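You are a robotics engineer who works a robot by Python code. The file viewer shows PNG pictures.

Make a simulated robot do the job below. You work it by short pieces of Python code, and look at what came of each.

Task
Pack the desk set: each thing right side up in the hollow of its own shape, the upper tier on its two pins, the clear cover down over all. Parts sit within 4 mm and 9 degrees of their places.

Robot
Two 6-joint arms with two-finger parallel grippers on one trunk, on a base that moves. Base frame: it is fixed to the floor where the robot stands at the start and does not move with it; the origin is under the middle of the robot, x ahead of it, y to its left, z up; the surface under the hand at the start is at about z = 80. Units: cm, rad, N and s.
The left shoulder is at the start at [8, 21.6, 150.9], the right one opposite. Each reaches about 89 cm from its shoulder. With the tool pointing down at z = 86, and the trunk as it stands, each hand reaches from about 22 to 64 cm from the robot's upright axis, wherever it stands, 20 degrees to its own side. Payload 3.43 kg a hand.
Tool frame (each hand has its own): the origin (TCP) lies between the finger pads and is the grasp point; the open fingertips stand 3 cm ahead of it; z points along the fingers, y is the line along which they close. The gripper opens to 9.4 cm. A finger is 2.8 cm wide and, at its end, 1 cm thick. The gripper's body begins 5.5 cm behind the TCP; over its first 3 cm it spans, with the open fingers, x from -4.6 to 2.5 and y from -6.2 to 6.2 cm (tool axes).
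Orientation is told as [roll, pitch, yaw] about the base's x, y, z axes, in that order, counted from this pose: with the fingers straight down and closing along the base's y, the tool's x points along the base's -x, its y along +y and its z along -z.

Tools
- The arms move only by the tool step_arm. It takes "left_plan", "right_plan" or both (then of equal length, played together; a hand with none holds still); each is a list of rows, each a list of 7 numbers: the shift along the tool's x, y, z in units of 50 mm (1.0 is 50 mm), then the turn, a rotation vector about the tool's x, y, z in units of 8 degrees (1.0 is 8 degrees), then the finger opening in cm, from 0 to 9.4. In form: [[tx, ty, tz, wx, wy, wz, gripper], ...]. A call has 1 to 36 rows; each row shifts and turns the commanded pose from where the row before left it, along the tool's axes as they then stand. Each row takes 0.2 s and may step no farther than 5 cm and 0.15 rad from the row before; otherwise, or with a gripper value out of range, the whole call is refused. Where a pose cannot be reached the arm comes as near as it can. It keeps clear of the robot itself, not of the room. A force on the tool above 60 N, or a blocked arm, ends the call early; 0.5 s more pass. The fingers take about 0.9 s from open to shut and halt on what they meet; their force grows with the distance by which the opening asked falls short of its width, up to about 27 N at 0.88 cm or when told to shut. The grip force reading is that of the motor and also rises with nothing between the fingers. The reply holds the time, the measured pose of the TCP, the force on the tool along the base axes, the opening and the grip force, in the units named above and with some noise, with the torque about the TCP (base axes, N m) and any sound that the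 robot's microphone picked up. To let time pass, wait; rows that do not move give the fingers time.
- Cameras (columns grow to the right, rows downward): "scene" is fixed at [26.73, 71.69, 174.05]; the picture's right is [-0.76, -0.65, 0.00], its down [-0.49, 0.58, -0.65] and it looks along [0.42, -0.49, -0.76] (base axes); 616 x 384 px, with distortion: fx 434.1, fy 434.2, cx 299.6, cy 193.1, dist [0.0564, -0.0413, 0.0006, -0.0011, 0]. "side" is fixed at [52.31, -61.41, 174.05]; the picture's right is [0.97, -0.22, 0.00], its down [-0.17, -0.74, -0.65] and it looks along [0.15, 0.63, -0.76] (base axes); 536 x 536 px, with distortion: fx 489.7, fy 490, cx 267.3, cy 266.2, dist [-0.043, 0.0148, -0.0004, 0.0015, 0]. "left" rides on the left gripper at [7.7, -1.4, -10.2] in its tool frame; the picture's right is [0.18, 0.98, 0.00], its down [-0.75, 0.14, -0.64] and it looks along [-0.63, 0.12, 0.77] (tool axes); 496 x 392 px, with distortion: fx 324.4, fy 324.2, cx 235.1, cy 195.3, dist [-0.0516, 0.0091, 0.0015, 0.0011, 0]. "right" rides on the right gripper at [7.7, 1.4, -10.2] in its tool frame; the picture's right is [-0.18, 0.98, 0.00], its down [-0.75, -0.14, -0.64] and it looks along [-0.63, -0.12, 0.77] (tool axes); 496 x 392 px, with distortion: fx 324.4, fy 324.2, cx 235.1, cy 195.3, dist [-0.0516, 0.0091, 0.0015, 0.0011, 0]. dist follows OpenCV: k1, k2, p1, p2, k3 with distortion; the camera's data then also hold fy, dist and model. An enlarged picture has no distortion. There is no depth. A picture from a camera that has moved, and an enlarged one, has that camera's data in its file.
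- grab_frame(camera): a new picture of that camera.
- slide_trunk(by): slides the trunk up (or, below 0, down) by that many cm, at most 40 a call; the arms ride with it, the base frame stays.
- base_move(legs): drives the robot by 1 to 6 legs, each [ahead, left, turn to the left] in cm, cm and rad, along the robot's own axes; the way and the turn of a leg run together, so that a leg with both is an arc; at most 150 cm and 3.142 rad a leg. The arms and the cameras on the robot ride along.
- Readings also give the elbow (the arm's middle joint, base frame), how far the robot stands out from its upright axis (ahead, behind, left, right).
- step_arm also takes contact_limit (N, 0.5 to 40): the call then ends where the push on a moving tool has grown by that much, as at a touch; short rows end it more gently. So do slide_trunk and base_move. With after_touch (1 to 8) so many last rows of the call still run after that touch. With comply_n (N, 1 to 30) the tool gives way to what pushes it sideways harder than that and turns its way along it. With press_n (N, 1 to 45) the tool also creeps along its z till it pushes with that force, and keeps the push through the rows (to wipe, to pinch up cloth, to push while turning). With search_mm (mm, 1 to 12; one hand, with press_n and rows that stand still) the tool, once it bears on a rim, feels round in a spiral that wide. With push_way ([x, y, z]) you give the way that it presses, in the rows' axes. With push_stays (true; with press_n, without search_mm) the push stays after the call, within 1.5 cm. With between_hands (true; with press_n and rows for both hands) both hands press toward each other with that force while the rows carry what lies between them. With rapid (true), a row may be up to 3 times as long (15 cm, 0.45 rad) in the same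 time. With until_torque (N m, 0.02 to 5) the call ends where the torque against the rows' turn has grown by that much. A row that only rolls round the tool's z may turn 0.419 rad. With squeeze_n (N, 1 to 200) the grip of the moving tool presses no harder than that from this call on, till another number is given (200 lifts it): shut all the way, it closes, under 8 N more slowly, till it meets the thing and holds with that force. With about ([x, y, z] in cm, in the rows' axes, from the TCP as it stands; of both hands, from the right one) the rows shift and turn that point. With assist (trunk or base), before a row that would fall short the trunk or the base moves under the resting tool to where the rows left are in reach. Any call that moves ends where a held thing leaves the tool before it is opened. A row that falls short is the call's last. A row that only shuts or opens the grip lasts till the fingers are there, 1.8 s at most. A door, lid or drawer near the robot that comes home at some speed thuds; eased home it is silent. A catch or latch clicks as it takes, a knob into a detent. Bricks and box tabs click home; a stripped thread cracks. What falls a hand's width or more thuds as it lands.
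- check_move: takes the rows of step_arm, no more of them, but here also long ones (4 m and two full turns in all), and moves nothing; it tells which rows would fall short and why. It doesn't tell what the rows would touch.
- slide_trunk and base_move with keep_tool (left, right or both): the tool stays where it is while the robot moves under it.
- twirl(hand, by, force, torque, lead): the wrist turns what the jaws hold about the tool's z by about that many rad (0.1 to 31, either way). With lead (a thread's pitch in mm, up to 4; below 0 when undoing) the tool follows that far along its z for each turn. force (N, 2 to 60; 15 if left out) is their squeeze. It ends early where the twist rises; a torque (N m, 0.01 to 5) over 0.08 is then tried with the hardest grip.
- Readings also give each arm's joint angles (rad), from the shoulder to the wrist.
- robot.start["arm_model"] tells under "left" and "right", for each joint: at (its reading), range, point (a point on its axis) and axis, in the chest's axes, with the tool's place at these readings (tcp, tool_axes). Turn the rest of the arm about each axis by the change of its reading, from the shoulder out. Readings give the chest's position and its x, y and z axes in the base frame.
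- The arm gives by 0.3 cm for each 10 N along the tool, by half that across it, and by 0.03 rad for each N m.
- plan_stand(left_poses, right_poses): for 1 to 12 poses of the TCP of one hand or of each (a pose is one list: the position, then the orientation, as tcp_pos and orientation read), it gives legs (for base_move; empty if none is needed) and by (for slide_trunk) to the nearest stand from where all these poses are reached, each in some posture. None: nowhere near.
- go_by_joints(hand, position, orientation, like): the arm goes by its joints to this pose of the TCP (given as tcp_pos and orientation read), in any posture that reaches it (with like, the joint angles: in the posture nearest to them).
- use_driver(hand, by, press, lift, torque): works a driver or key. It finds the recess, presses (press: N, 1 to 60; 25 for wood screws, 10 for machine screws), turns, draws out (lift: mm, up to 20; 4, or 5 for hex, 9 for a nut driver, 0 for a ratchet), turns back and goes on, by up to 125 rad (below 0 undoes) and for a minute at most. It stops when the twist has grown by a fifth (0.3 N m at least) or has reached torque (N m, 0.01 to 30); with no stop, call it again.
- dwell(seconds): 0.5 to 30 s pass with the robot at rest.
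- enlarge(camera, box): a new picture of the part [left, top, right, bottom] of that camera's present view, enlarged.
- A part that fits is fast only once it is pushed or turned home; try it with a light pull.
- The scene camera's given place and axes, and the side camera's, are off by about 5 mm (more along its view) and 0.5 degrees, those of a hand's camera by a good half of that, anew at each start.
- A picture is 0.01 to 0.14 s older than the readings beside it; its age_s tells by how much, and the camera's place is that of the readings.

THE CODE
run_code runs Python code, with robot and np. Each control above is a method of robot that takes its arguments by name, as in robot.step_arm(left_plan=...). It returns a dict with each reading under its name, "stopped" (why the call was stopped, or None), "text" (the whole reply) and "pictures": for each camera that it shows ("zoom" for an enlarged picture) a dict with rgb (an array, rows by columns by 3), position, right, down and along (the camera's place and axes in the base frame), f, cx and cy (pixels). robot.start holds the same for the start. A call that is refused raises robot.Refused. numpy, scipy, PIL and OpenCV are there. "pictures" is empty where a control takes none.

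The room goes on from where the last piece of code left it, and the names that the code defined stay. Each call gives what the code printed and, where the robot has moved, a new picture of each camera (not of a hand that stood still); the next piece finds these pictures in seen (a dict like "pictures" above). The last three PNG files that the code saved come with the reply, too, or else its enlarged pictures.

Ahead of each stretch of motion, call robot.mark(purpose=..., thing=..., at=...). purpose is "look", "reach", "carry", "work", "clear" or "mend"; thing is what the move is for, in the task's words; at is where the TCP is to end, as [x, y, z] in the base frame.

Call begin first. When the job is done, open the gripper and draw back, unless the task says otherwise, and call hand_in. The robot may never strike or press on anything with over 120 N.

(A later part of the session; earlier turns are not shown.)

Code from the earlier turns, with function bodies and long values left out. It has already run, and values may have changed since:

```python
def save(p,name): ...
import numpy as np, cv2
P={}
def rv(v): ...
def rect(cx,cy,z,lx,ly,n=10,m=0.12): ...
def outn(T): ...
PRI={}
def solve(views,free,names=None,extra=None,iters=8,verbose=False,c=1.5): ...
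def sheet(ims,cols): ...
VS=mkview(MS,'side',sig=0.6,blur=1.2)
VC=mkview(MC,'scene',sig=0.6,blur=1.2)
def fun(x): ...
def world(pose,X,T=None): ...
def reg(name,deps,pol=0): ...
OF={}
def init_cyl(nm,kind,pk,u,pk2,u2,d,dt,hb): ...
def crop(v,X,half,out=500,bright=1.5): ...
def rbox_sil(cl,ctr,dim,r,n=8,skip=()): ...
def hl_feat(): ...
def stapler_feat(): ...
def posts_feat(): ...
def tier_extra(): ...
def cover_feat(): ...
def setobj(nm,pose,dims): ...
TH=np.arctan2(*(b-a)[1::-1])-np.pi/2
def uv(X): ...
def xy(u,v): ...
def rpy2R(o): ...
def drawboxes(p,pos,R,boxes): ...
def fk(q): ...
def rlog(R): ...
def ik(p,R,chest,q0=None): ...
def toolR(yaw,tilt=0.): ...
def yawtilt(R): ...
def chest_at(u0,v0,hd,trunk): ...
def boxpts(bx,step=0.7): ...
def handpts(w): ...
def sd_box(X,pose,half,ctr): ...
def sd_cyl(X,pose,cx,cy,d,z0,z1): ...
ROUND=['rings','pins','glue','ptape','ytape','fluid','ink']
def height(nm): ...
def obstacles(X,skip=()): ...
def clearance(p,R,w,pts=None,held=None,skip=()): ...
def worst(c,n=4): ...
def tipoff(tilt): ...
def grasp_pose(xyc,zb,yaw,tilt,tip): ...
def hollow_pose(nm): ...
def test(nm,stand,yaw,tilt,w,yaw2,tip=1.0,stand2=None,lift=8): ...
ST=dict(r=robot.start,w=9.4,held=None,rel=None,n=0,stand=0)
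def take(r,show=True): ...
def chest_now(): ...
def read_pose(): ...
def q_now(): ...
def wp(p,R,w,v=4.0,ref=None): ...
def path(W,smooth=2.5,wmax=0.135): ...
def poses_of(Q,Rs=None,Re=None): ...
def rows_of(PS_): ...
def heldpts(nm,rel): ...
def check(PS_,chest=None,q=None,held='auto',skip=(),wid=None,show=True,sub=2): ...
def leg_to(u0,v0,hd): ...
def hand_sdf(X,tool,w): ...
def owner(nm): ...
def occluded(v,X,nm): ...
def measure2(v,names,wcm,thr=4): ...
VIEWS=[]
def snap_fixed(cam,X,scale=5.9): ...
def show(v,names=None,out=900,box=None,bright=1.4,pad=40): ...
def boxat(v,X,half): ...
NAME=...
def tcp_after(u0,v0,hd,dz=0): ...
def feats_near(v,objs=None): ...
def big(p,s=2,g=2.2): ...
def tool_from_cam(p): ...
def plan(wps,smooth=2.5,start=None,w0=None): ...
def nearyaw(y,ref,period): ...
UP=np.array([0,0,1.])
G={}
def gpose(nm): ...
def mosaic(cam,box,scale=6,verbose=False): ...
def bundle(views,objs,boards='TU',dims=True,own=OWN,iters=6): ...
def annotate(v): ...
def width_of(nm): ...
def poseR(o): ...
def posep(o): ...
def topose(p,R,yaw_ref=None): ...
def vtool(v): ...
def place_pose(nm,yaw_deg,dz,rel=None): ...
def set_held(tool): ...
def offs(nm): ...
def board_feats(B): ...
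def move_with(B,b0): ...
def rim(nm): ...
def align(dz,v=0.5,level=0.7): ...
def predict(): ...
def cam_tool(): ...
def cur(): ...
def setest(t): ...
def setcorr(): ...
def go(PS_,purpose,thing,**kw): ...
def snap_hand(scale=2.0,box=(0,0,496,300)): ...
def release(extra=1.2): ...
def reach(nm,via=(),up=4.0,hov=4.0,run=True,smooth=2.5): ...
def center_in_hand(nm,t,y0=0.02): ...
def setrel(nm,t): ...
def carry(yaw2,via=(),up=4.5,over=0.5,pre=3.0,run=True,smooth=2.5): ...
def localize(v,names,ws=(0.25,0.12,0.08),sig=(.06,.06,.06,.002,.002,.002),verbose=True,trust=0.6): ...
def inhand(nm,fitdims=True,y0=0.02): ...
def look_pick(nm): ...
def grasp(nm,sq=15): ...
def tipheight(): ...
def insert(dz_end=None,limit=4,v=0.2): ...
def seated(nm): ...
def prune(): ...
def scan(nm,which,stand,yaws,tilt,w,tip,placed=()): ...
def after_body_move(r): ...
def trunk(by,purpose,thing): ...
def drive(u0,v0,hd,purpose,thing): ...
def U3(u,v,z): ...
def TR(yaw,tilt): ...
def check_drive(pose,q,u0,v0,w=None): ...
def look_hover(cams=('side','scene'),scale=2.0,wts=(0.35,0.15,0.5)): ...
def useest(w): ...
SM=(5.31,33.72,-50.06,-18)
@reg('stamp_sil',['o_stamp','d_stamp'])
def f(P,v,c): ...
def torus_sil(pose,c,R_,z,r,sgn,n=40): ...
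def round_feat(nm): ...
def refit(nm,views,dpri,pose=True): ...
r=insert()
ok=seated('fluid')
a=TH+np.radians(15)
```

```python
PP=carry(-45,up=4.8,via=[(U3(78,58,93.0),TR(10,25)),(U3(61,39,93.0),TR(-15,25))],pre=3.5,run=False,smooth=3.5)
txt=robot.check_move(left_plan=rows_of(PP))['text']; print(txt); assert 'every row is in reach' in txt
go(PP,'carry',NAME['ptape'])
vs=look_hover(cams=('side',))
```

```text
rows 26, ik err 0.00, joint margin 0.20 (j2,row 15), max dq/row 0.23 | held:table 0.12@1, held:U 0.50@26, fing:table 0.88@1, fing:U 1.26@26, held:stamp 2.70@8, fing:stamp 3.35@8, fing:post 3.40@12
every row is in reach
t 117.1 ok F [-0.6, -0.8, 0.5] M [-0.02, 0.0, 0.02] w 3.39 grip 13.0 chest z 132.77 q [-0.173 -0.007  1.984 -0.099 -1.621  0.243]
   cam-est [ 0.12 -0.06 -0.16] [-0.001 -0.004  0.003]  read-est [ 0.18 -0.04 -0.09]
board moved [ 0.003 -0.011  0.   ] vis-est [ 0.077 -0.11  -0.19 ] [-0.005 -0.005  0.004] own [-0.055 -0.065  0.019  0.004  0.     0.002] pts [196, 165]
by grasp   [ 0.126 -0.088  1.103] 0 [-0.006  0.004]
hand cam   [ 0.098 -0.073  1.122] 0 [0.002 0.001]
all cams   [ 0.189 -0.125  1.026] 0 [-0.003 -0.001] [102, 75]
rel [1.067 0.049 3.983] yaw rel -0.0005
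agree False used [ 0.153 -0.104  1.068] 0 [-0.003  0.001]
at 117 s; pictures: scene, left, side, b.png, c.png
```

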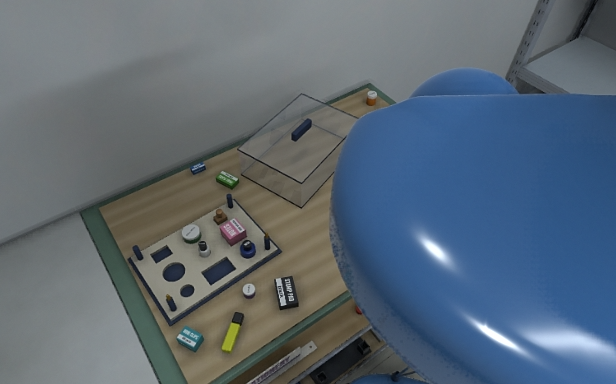

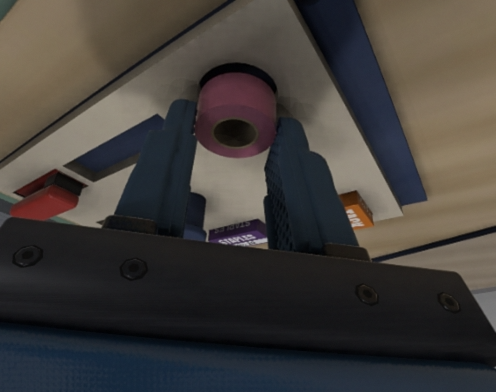

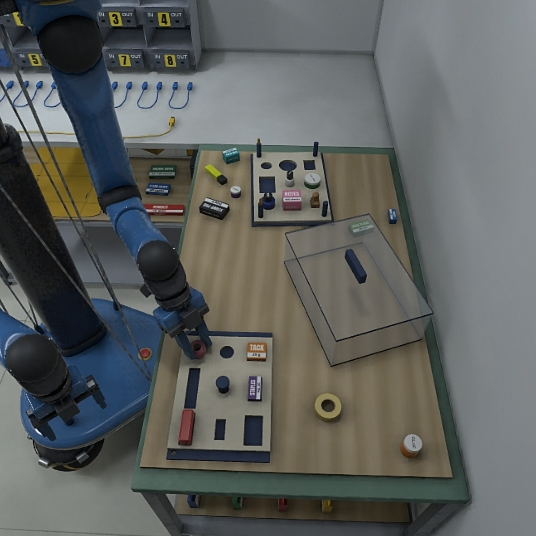

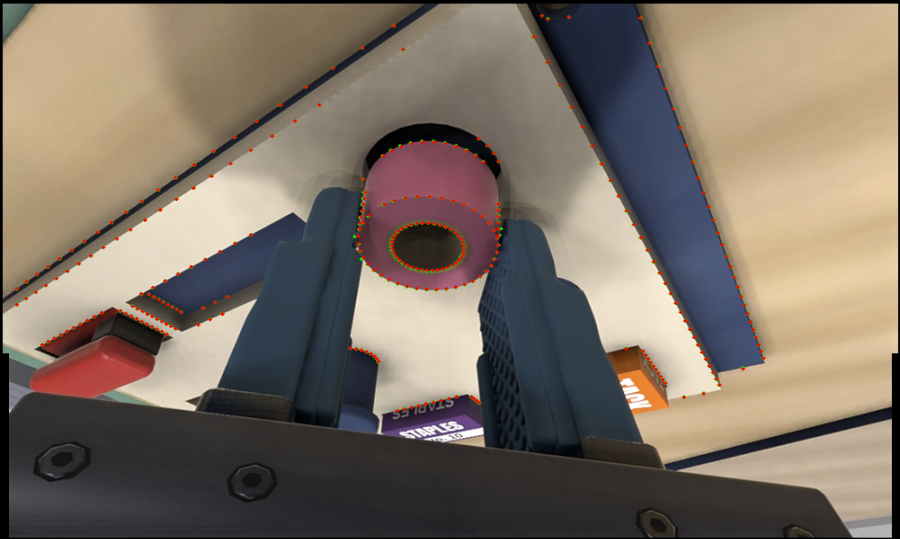

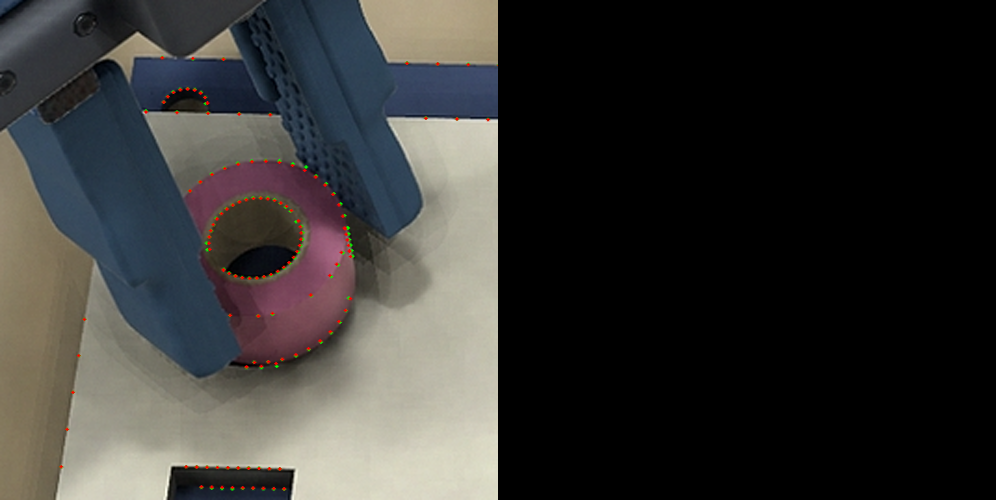

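```python
def joint(vs,dims=None):
    nm=ST['held']; k='o_'+nm; v=vs[0]; B=hollow_pose(nm)[2]; bf=board_feats(B)
    if dims is not None: P['d_'+nm][:]=dims
    PRI[k]=(P[k].copy(),np.array([.3,.3,.03,.3,.005,.005])); PRI['d_'+nm]=(P['d_'+nm].copy(),np.full(len(P['d_'+nm]),0.015))
    PRI[v['own']]=(PRI[v['own']][0]*[1,1,1,0,0,0],np.array([.1,.1,.1,.0015,.0015,.0015]))
    for w in (0.1,0.07):
        for u in vs: measure2(u,OF[nm]+bf,w if u is v else 0.11)
        sd=solve(vs,{k:[0,1,3,4,5] if nm in ROUND else None,v['own']:None,'d_'+nm:None},names=OF[nm]+bf,verbose=w<0.1)
    PRI.pop(k); t=vtool(v); print('tool shift',t[0]-cur()[0],'own',P[v['own']],'dims',P['d_'+nm],'sd',sd[k]); setest(t); setrel(nm,t); print('joint',*offs(nm))
    X=hollow_pose(nm)[0]; save(sheet([show(u,out=650,box=boxat(u,X+UP*1.8,3.8 if u is not v else 3.5),bright=1.7) for u in vs],len(vs)),'a.png')
joint(vs,dims=[3.49,1.79,1.788,1.78])
```

```text
n 539 median |r| 0.33 frac>3 0.011 it 3
tool shift [0.003 0.004 0.014] own [-0.05  -0.041  0.012  0.003  0.001  0.002] dims [3.497 1.784 1.8   1.78 ] sd [0.005 0.005 0.008 0.003 0.003]
rel [1.04  0.05  4.059] yaw rel -0.0002
joint [ 0.19  -0.133  1.021] 0 [0.001 0.   ]
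at 117 s; pictures: a.png
```

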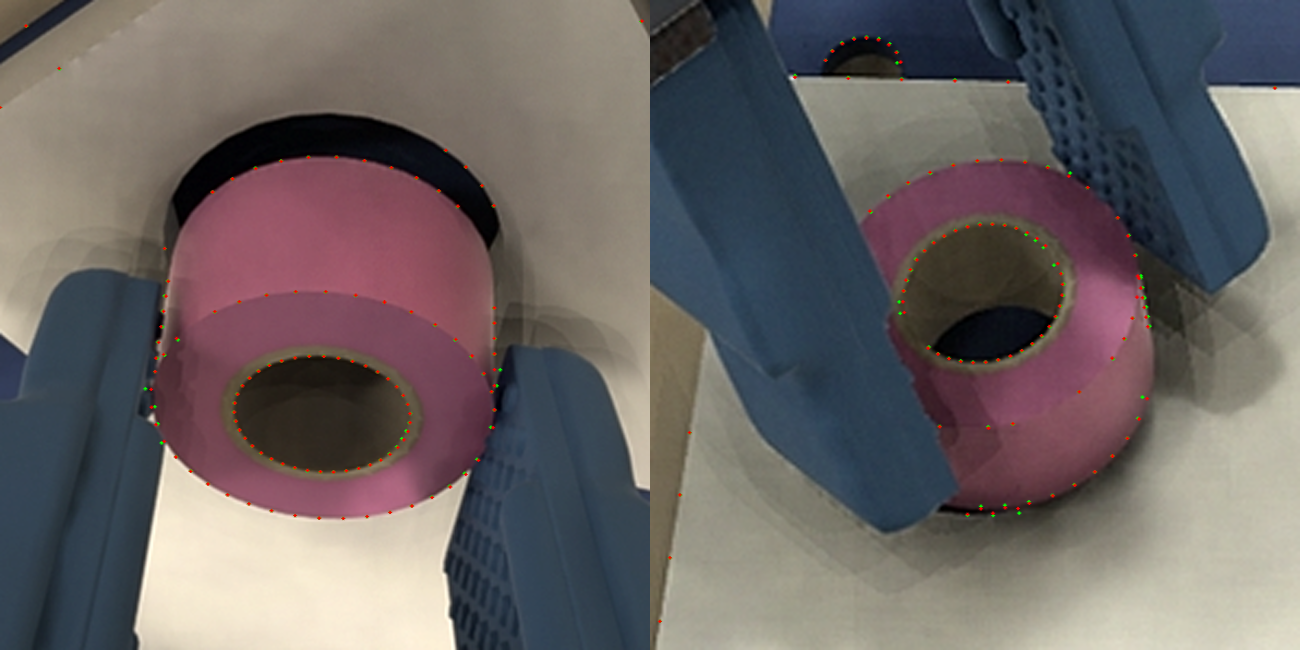

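```python
def insert(dz_end=None,limit=4,v=0.2):
    nm=ST['held']; t=cur(); set_held(t); d,dy,z=offs(nm); y=np.degrees(yawtilt(t[1])[0]-TH)
    if dz_end is None: dz_end=max(0.02,rim(nm)-tipheight()+0.04)
    def tgt(dz):
        p,R=place_pose(nm,y,dz); e=rlog(R@t[1].T); e[:2]*=0.5; R2=rv(e)@t[1]; return p+(R-R2)@ST['rel'][0],R2
    over=d[2]-rim(nm); W=[]
    if over>0.02: W.append((*tgt(rim(nm)+min(over,max(0.25,over*0.5))),0,0.25))
    W.append((*tgt(dz_end),0,v))
    PP=plan(W,smooth=0.8,start=t); r=go(PP,'carry',NAME[nm],contact_limit=limit); predict(); return r
r=insert(); ok=seated('ptape'); print(ok)
scan('ytape','pick',SM,(-60,-45,-30),24,6.9,0.9)
scan('ytape','place',SM,(0,15,30),24,6.4,0.9)
```

```text
t 119.0 ok F [0.0, 0.6, 0.1] M [0.01, 0.0, 0.02] w 3.39 grip 12.6 chest z 132.77 q [-0.175 -0.023  1.967 -0.099 -1.588  0.248]
   cam-est [-0.    0.02  0.02] [0.    0.002 0.   ]  read-est [0.05 0.2  0.11]
   now off [-0.    0.    0.02] yaw 0.0000 tilt [0.001 0.   ] over rim -0.77
by grasp [ 0.046  0.053 -0.008] 0 [0.002 0.002]
hand cam [ 0.048  0.049 -0.014] 0 [0.004 0.001]
True
ytape  pick   -60 [ 0.16  0.81  0.67  0.15 -1.08 -0.38] e 0.00 m 0.64@2 lift 0.68@4 | body:cover 1.51, fing:cover 3.66, body:tack 6.48
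ytape  pick   -45 [ 0.13  0.78  0.72  0.02 -1.08 -0.04] e 0.00 m 0.68@2 lift 0.69@4 | body:cover 2.49, fing:cover 3.19, body:staples 6.19
ytape  pick   -30 [ 0.09  0.8   0.69 -0.12 -1.08  0.3 ] e 0.00 m 0.66@2 lift 0.68@4 | body:cover 3.76, fing:cover 3.91, body:staples 5.93
ytape  place    0 [ 1.59  0.23  1.64  0.27 -1.55 -0.68] e 0.00 m 0.28@0 lift 0.26@4 | fing:fluid 2.46, body:post 3.01, fing:post 4.11
ytape  place   15 [ 1.54  0.2   1.68  0.16 -1.5  -0.39] e 0.00 m 0.33@0 lift 0.31@4 | body:post 1.98, fing:fluid 2.29, fing:post 3.10
ytape  place   30 [ 1.49  0.18  1.71  0.04 -1.47 -0.09] e 0.00 m 0.38@0 lift 0.33@4 | fing:fluid 2.12, body:post 2.16, fing:post 2.91
at 119 s; pictures: scene, left, side, a.png
```

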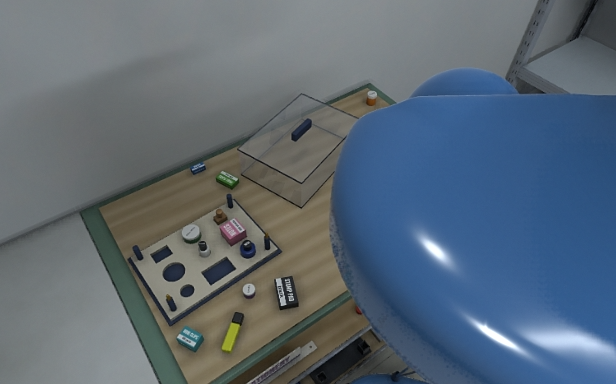

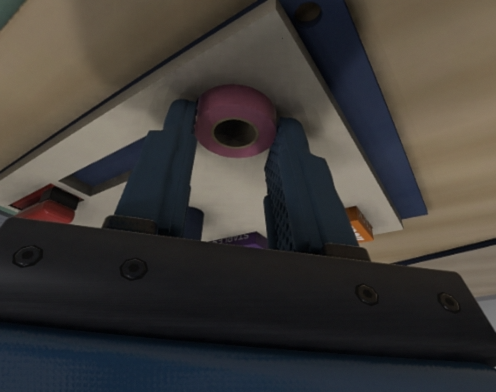

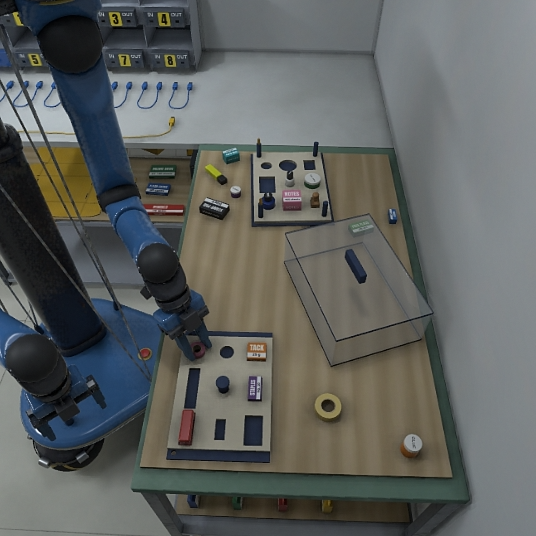

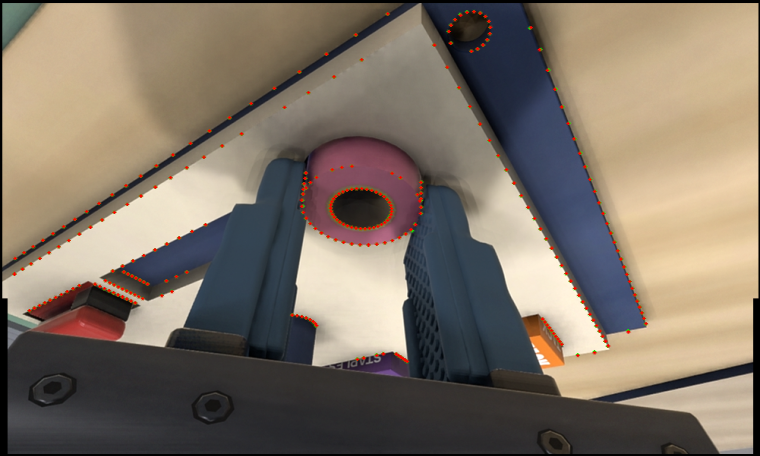

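```python
def inhand(nm,y0=0.04,cams=()):
    v=snap_hand(); others=[n for n in OF if n!=nm]; v['w']=max(v['w'],width_of(nm)-0.05); fo=feats_near(v,others)
    localize(v,fo,ws=(0.15,0.08),sig=(.06,.06,.06,.002,.002,.002),trust=0.7,verbose=False); t=vtool(v)
    k='o_'+nm; o=P[k]; old=o.copy(); ey=t[1][:,1]; o[:2]-=ey[:2]*((posep(o)-t[0])@ey-y0); vs=[v]
    for cam in cams: u=snap_fixed(cam,posep(o)+UP); u['w']=v['w']; u['tool']=t; vs.append(u)
    d0=P['d_'+nm].copy(); PRI['d_'+nm]=(d0,np.full(len(d0),0.008)); PRI[k]=(o.copy(),np.array([.08,.08,.03,1,1,1]))
    for w in (0.2,0.1,0.06):
        for u in vs: measure2(u,OF[nm],w if u is v else max(w,0.11))
        fr={k:[0,1] if nm in ROUND else [0,1,2]}
        if w<0.2: fr['d_'+nm]=None; fr[v['own']]=None
        sd=solve(vs,fr,names=OF[nm]+fo,verbose=w<0.07)
    PRI.pop(k); t=vtool(v); v['tool']=t; print('vis-est',t[0]-cur()[0],rlog(t[1]@cur()[1].T)); setest(t)
    print('moved',(o-old)[:3],'dims',P['d_'+nm],'was',d0,'sd',sd[k]); setrel(nm,t); ST['vg']=v; ST['rel0']=ST['rel']
    save(show(v,out=900,bright=1.6),'a.png'); return v
release()
a=TH+np.radians(-35)
G['ytape']=dict(yaw=-35,tilt=24,tip=0.95,w=6.9,off=0.15*np.array([np.cos(a),np.sin(a)]))
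reach('ytape',up=5.0,hov=3.8)
v=look_pick('ytape')
```

```text
t 119.8 ok F [1.0, 1.1, -0.5] M [-0.03, -0.03, -0.05] w 4.61 grip 0.0 chest z 132.77 q [-0.175 -0.021  1.965 -0.099 -1.588  0.248]
   cam-est [-0.06 -0.07  0.01] [0.003 0.    0.001]  read-est [-0.01  0.12  0.1 ]
rows 12, ik err 0.00, joint margin 0.29 (j4,row 4), max dq/row 0.22 | fing:U 0.24@1, fing:ptape 0.49@1, fing:table 1.43@1, fing:knob 2.08@6, fing:ytape 2.75@12, body:cover 3.65@12, fing:cover 3.74@12
t 122.6 ok F [-0.1, -0.2, 0.0] M [0.02, -0.01, 0.0] w 6.82 grip 0.1 chest z 132.77 q [ 0.103  0.768  0.869 -0.073 -1.227  0.169]
   cam-est [-0.01 -0.1   0.09] [ 0.005 -0.    -0.001]  read-est [0.12 0.03 0.17]
n 163 median |r| 0.3 frac>3 0.012 it 3
vis-est [ 0.04  -0.049  0.023] [ 0.004  0.001 -0.   ] own [ 0.067 -0.05   0.032  0.    -0.001  0.001]
thing vs map [-0.001  0.001  0.   ] pts 98
at 123 s; pictures: scene, left, side, b.png
```

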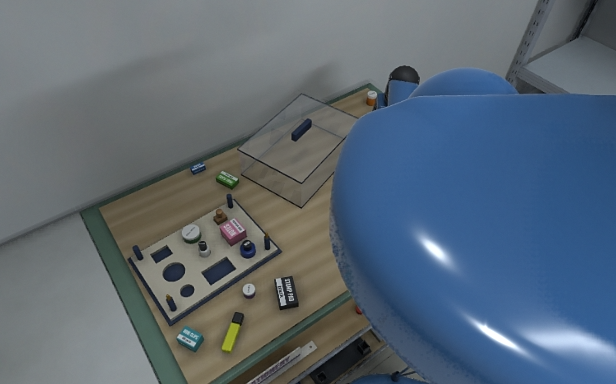

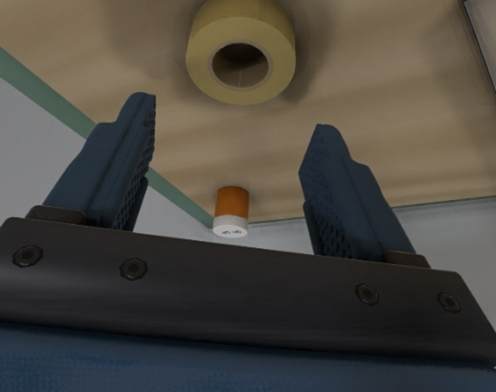

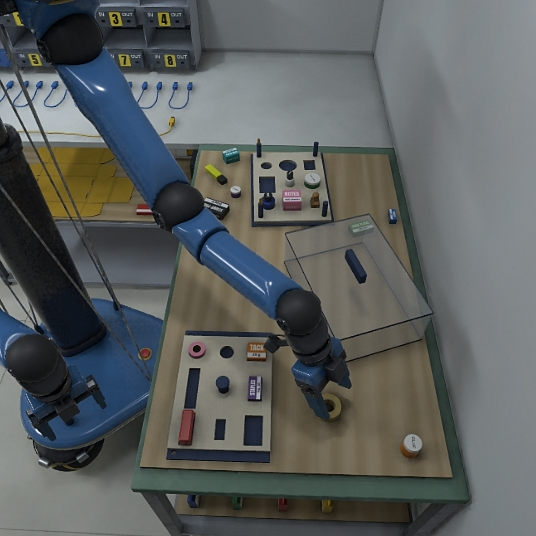

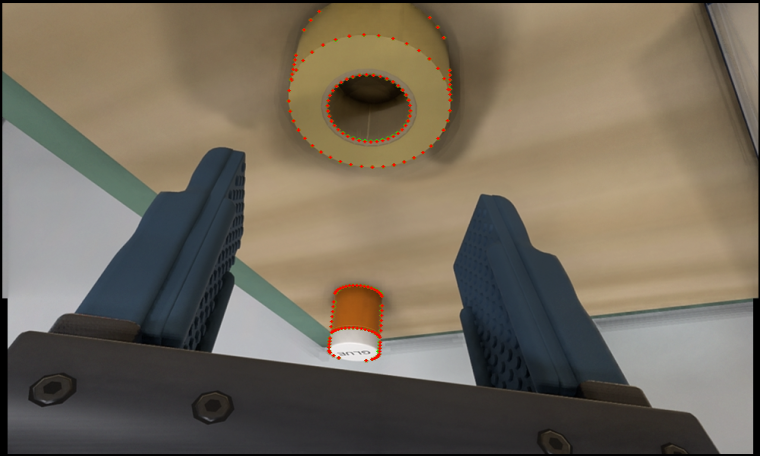

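```python
grasp('ytape'); vg=inhand('ytape',cams=('side',))
PP=carry(10,up=4.5,via=[(U3(64,10,92),TR(-25,24)),(U3(59.5,34,94),TR(-5,25)),(U3(65,60,94),TR(8,24))],pre=5,run=False,smooth=3.5)
print(robot.check_move(left_plan=rows_of(PP))['text'])
```

```text
rows 5, ik err 0.00, joint margin 0.67 (j2,row 5), max dq/row 0.06 | fing:ytape 0.86@5, fing:table 0.86@5, body:cover 3.40@4, fing:cover 3.59@5, body:staples 5.98@5, body:tack 6.43@5, body:ytape 6.56@5
t 125.3 ok F [0.3, 0.1, 1.2] M [0.03, -0.05, 0.03] w 5.06 grip 13.1 chest z 132.77 q [ 0.101  0.784  0.716 -0.079 -1.089  0.182]
   cam-est [-0.17 -0.07 -0.09] [ 0.004 -0.002 -0.   ]  read-est [-0.03  0.19 -0.  ]
   expected width 5.19
n 168 median |r| 0.29 frac>3 0.06 it 3
vis-est [-0.102  0.059 -0.047] [ 0.003 -0.003 -0.002]
moved [-0.023  0.069  0.   ] dims [5.189 1.888 2.678 1.863] was [5.189 1.892 2.681 1.863] sd [0.006 0.006]
rel [1.274 0.049 3.957] yaw rel -0.701
rows 29, ik err 0.00, joint margin 0.18 (j2,row 15), max dq/row 0.22 | held:table 0.11@1, held:T 0.50@29, fing:table 0.92@1, held:post 0.94@18, fing:T 1.31@29, fing:post 1.79@17, held:fluid 2.46@22
every row is in reach
at 125 s; pictures: scene, left, side, a.png
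```

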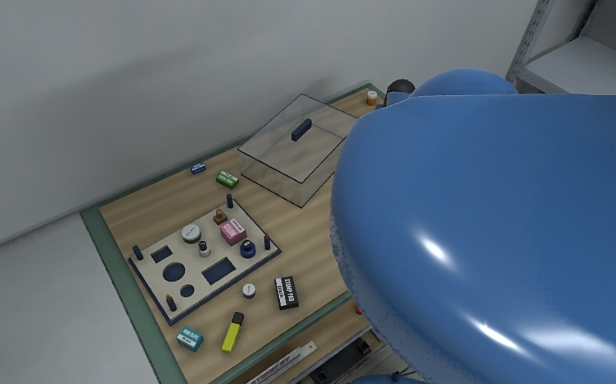

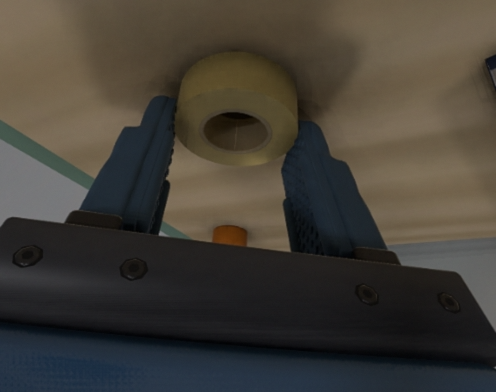

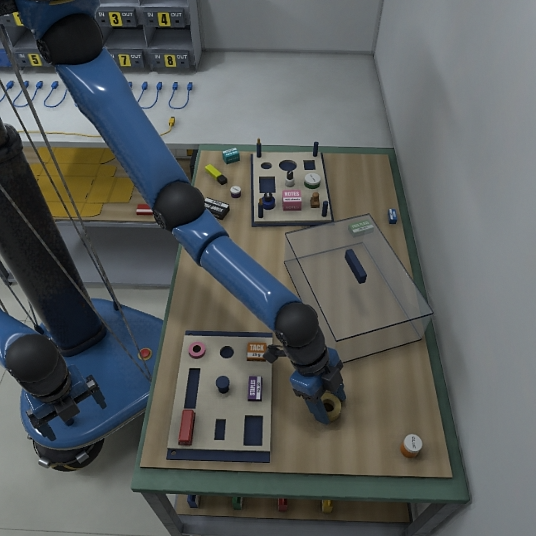

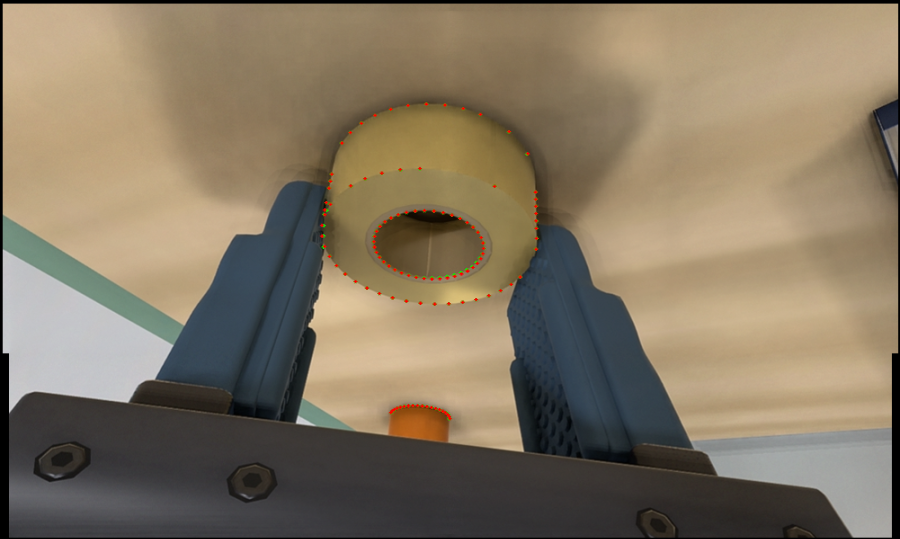

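```python
PP=carry(10,up=4.5,via=[(U3(64.5,10,92.5),TR(-25,24)),(U3(60.5,34,95.2),TR(-5,25)),(U3(65.5,59,95.2),TR(8,24))],pre=5,smooth=3.5)
vs=look_hover(); joint(vs)
```

```text
rows 29, ik err 0.00, joint margin 0.16 (j4,row 19), max dq/row 0.22 | held:table 0.11@1, held:T 0.50@29, fing:table 0.92@1, fing:T 1.31@29, held:post 2.14@18, fing:cover 2.79@6, held:fluid 2.79@23
t 131.4 ok F [0.1, 0.9, 0.3] M [0.0, 0.02, -0.03] w 5.06 grip 13.3 chest z 132.77 q [ 1.562  0.216  1.7    0.202 -1.545 -0.478]
   cam-est [-0.1  -0.18 -0.24] [-0.006 -0.003  0.   ]  read-est [ 0.1   0.1  -0.12]
board moved [ 0.     0.002 -0.   ] vis-est [-0.195 -0.06  -0.188] [-0.006 -0.002  0.002] own [ 0.095  0.016 -0.1   -0.    -0.002  0.   ] pts [117, 454, 154]
by grasp   [-0.167 -0.118  1.2  ] 0 [-0.003  0.005]
hand cam   [-0.167 -0.121  1.207] 0 [-0.002  0.007]
all cams   [-0.159 -0.118  1.201] 0 [-0.002  0.006] [94, 44, 14]
rel [1.27  0.048 3.958] yaw rel -0.701
agree True used [-0.163 -0.118  1.202] 0 [-0.002  0.006]
n 879 median |r| 0.21 frac>3 0.009 it 1
tool shift [ 0.001  0.003 -0.001] own [ 0.103  0.016 -0.098 -0.    -0.002  0.   ] dims [5.19  1.892 2.677 1.863] sd [0.008 0.005 0.009 0.002 0.002]
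rel [1.267 0.047 3.964] yaw rel -0.7007
joint [-0.157 -0.117  1.196] 0 [-0.002  0.006]
at 131 s; pictures: scene, left, side, b.png, c.png, a.png
```

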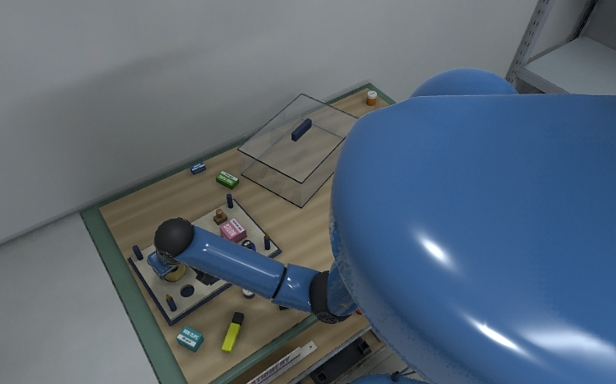

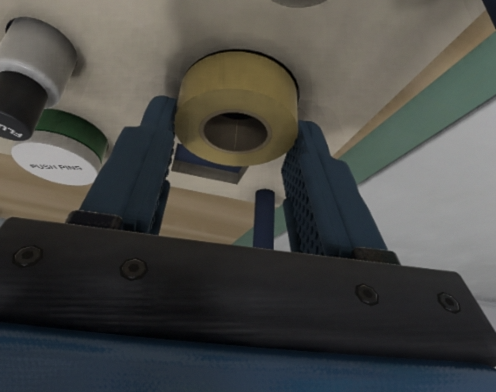

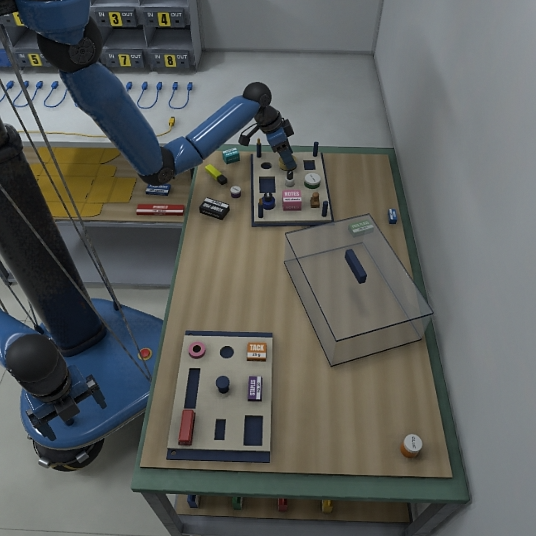

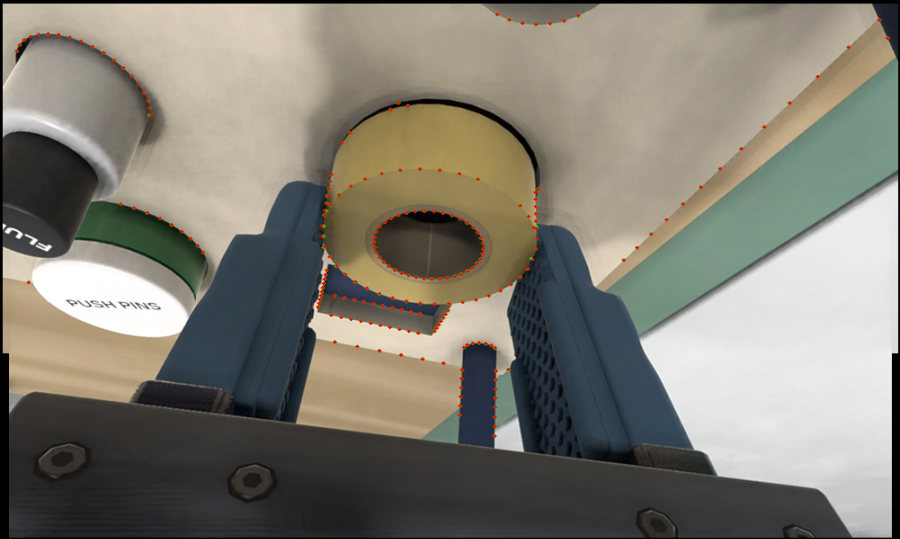

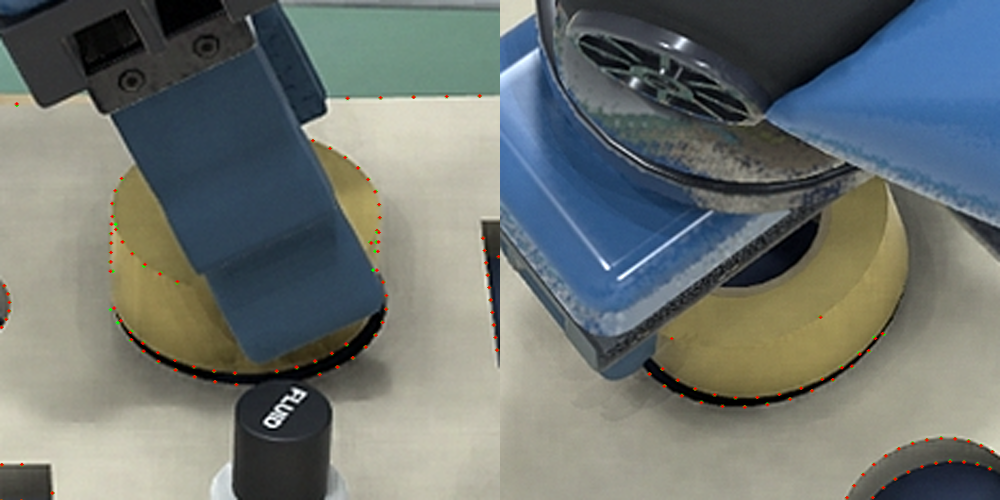

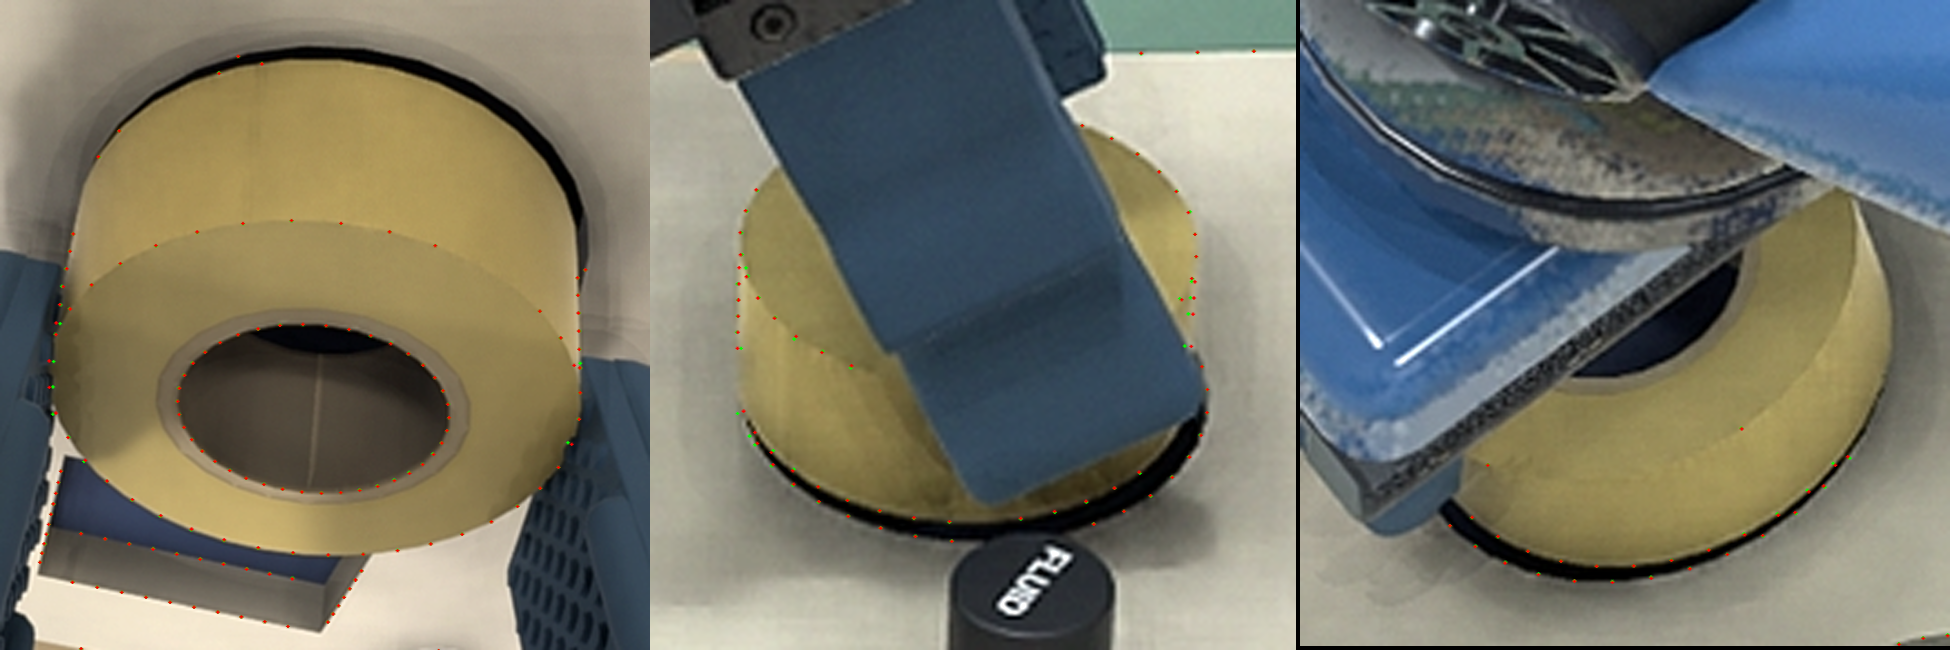

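```python
r=insert(); ok=seated('ytape'); print(ok)
assert ok and not r['stopped']
release()
@reg('eraser_top',['o_eraser','d_eraser'])
def f(P,v,c):
    D=P['d_eraser']; X,T=world(P['o_eraser'],*rect(0,0,D[2],D[0],D[1],10)); return X,T,((c-X)*outn(T)).sum(1)<0
for u in [VS,VC]+VIEWS: u['meas'].pop('eraser_top',None)
P['d_eraser'][:]=(3.98,1.78,1.78)
vws=[u for u in VIEWS if sum(len(u['meas'][f][0]) for f in OF['eraser'] if f in u['meas'])>15]; print(len(vws))
sv=P['o_stamp'].copy(); P['o_stamp'][:4]=(104.5,18.92,0.15,P['zt'][0])
refit('eraser',[VC]+vws,[.01,.01,.01]); P['o_stamp'][:]=sv
G['eraser']=dict(yaw=-1.5,tilt=28,tip=0.78,w=5.7)
reach('eraser',up=6.3,hov=3.6,run=False);
```

```text
t 133.3 ok F [0.2, 0.1, -0.2] M [-0.02, 0.0, 0.03] w 5.06 grip 13.5 chest z 132.77 q [ 1.559  0.216  1.665  0.194 -1.513 -0.483]
   cam-est [ 0.04 -0.02  0.07] [0.001 0.005 0.   ]  read-est [0.04 0.06 0.12]
   now off [ 0.    -0.     0.099] yaw 0.0000 tilt [-0.001  0.003] over rim -0.79
by grasp [-0.055  0.038  0.102] 0 [0.004 0.001]
hand cam [-0.05   0.039  0.097] 0 [0.004 0.001]
True
t 134.1 ok F [-0.4, 0.7, -0.6] M [-0.02, 0.02, -0.01] w 6.28 grip 0.0 chest z 132.77 q [ 1.557  0.218  1.667  0.192 -1.517 -0.482]
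   cam-est [ 0.19 -0.09  0.07] [ 0.001  0.    -0.   ]  read-est [0.22 0.15 0.11]
5
n 251 median |r| 0.27 frac>3 0.028 it 2
eraser [106.35   23.421   1.291] [3.974 1.775 1.769] None
rows 14, ik err 0.00, joint margin 0.31 (j0,row 2), max dq/row 0.19 | fing:T 0.20@1, fing:ytape 0.48@1, fing:table 1.60@1, fing:fluid 2.46@1, body:post 2.47@1, fing:eraser 2.67@14, fing:wall 3.11@14
at 134 s; pictures: scene, left, side, a.png
```

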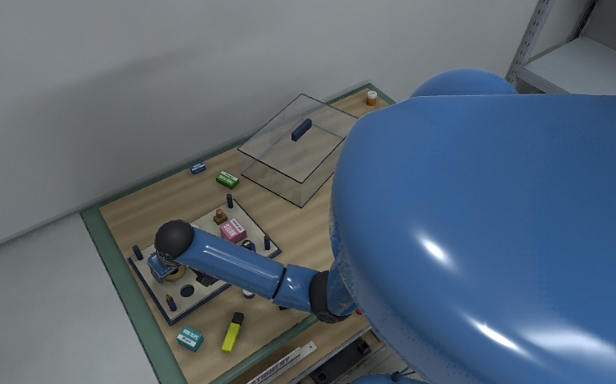

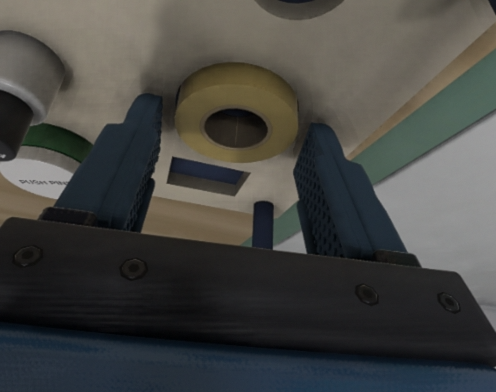

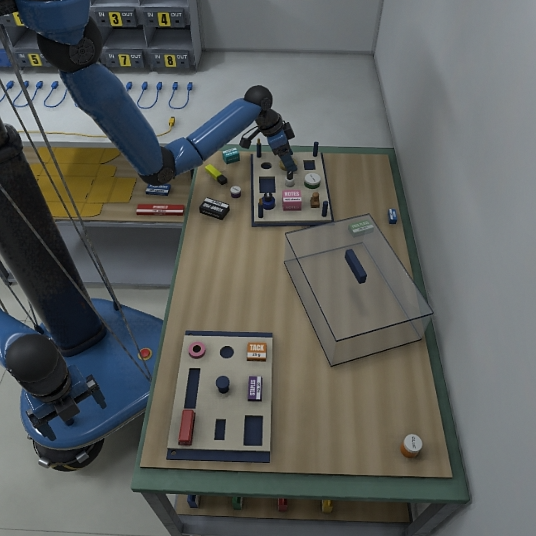

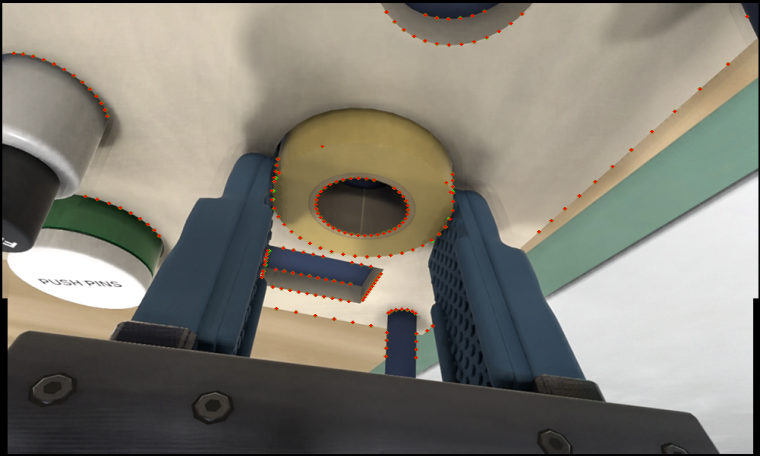

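```python
reach('eraser',up=6.3,hov=3.2)
v=look_pick('eraser')
p,R=gpose('eraser'); check(plan([(p,R,5.7,1.6)],smooth=2.0));
```

```text
rows 14, ik err 0.00, joint margin 0.31 (j0,row 2), max dq/row 0.20 | fing:T 0.20@1, fing:ytape 0.48@1, fing:table 1.60@1, fing:eraser 2.29@14, fing:fluid 2.46@1, body:post 2.47@1, fing:wall 3.11@14
t 138.3 ok F [-0.4, 0.0, 0.5] M [-0.03, 0.01, 0.0] w 5.76 grip 0.0 chest z 132.77 q [ 1.019  0.808  0.747  0.091 -1.073 -0.192]
   cam-est [0.08 0.03 0.  ] [-0.002  0.001 -0.002]  read-est [0.24 0.18 0.04]
n 50 median |r| 0.16 frac>3 0.0 it 1
vis-est [0.073 0.049 0.012] [-0.001  0.001 -0.002] own [ 0.011 -0.002 -0.012  0.001 -0.001 -0.   ]
thing vs map [-0. -0. -0.] pts 50
rows 5, ik err 0.00, joint margin 0.55 (j2,row 5), max dq/row 0.07 | fing:table 0.69@5, fing:eraser 0.84@3, fing:wall 3.04@1, body:post 3.74@5, fing:flags 4.10@5, body:cover 4.63@5, body:wall 4.99@1
at 138 s; pictures: scene, left, side, b.png
```

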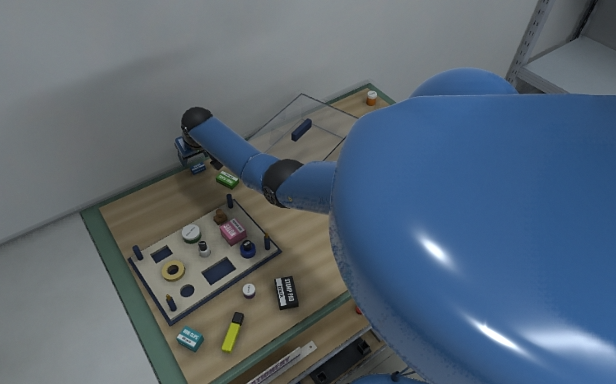

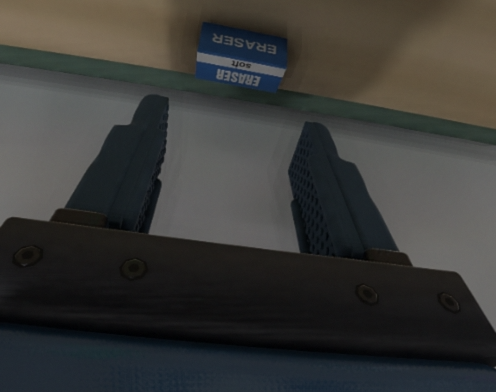

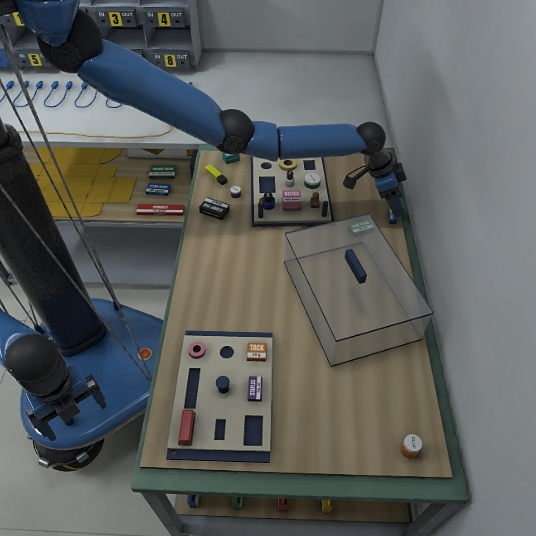

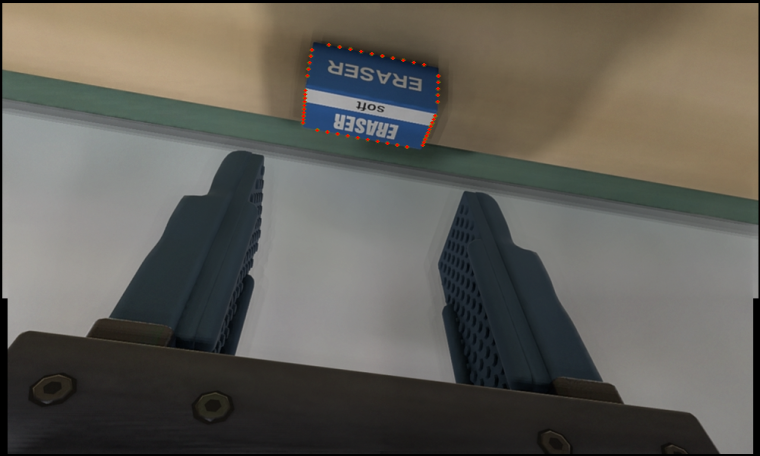

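```python
grasp('eraser'); vg=inhand('eraser',cams=('side','scene'))
p0,Rs=cur()
PP=plan([(p0+UP*4.5,Rs,0,2.5),(U3(82,52,93.0),TR(0,28),0,4.2),(U3(63,41,94.2),TR(0,28),0,4.2),(U3(56,26.5,91.8),TR(0.3,28),0,4.2)],smooth=3.0); q,*_=check(PP)
print(robot.check_move(left_plan=rows_of(PP))['text'])
check_drive(PP[-1],q,5.3,-2)
SR3=(5.3,-2,-50,-18)
scan('eraser','place',SR3,(0.3,),28,5.2,0.78)
scan('glue','pick',SR3,(-25,-10),22,4.9,1.4)
scan('glue','place',SM,(-10,0,10,20,35,50,70),22,4.4,1.4)
```

```text
rows 5, ik err 0.00, joint margin 0.55 (j2,row 5), max dq/row 0.07 | fing:table 0.69@5, fing:eraser 0.84@3, fing:wall 3.04@1, body:post 3.74@5, fing:flags 4.10@5, body:cover 4.63@5, body:wall 4.99@1
t 141.0 ok F [0.2, 1.1, 0.4] M [0.0, 0.04, -0.02] w 3.93 grip 13.0 chest z 132.77 q [ 1.018  0.84   0.585  0.093 -0.939 -0.204]
   cam-est [ 0.01 -0.14 -0.06] [ 0.003 -0.003 -0.002]  read-est [0.01 0.06 0.03]
   expected width 3.97
n 63 median |r| 0.32 frac>3 0.016 it 4
vis-est [-0.05   0.023  0.022] [ 0.003 -0.003 -0.001]
moved [-0.061  0.092  0.003] dims [3.971 1.774 1.766] was [3.974 1.775 1.769] sd [0.011 0.011 0.004]
rel [1.434 0.049 3.792] yaw rel 0.0045
rows 18, ik err 0.00, joint margin 0.19 (j2,row 15), max dq/row 0.24 | held:table 0.14@1, fing:table 0.84@1, held:post 2.25@8, fing:post 2.98@8, fing:wall 3.17@1, held:stamp 3.42@9, body:post 3.75@1
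every row is in reach
drive: held:knob 2.63, fing:knob 3.35, held:tack 5.56, held:U 5.68, held:staples 5.98
eraser place    0 [ 0.16 -0.28  2.17 -0.31 -1.51  0.68] e 0.00 m 0.40@2 lift 0.23@2 | fing:knob 3.00, fing:stapler 3.27, fing:staples 3.85
glue   pick   -25 [ 0.61  0.78  0.75  0.07 -1.15 -0.19] e 0.00 m 0.71@2 lift 0.63@4 | fing:wall 6.99, body:wall 8.08, body:table 8.80
glue   pick   -10 [ 0.58  0.78  0.75 -0.05 -1.15  0.13] e 0.00 m 0.72@2 lift 0.63@4 | fing:wall 7.71, body:wall 8.64, body:table 8.80
glue   place  -10 [ 1.7   0.15  1.78  0.32 -1.7  -0.92] e 0.00 m 0.17@0 lift 0.10@4 | fing:post -0.46, body:post 1.64, fing:ytape 1.77
glue   place    0 [ 1.68  0.12  1.82  0.27 -1.66 -0.74] e 0.00 m 0.19@0 lift 0.15@4 | fing:post -0.04, body:post 1.90, fing:ytape 2.22
glue   place   10 [ 1.65  0.09  1.85  0.21 -1.62 -0.56] e 0.00 m 0.22@0 lift 0.18@4 | fing:post 0.31, fing:ytape 2.12, body:post 2.21
glue   place   20 [ 1.61  0.07  1.87  0.14 -1.59 -0.36] e 0.00 m 0.25@0 lift 0.21@4 | fing:post 0.51, fing:ytape 1.68, body:post 2.53
glue   place   35 [ 1.56  0.06  1.88  0.03 -1.56 -0.07] e 0.00 m 0.31@0 lift 0.23@4 | fing:post 0.54, fing:ytape 1.02, body:post 3.01
glue   place   50 [ 1.5   0.07  1.88 -0.09 -1.57  0.23] e 0.00 m 0.37@0 lift 0.22@4 | fing:post 0.33, fing:ytape 0.42, body:post 3.48
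glue   place   70 [ 1.43  0.1   1.84 -0.23 -1.63  0.61] e 0.00 m 0.38@4 lift 0.17@4 | fing:ytape 0.27, fing:post 0.80, body:post 4.29
at 141 s; pictures: scene, left, side, a.png
```

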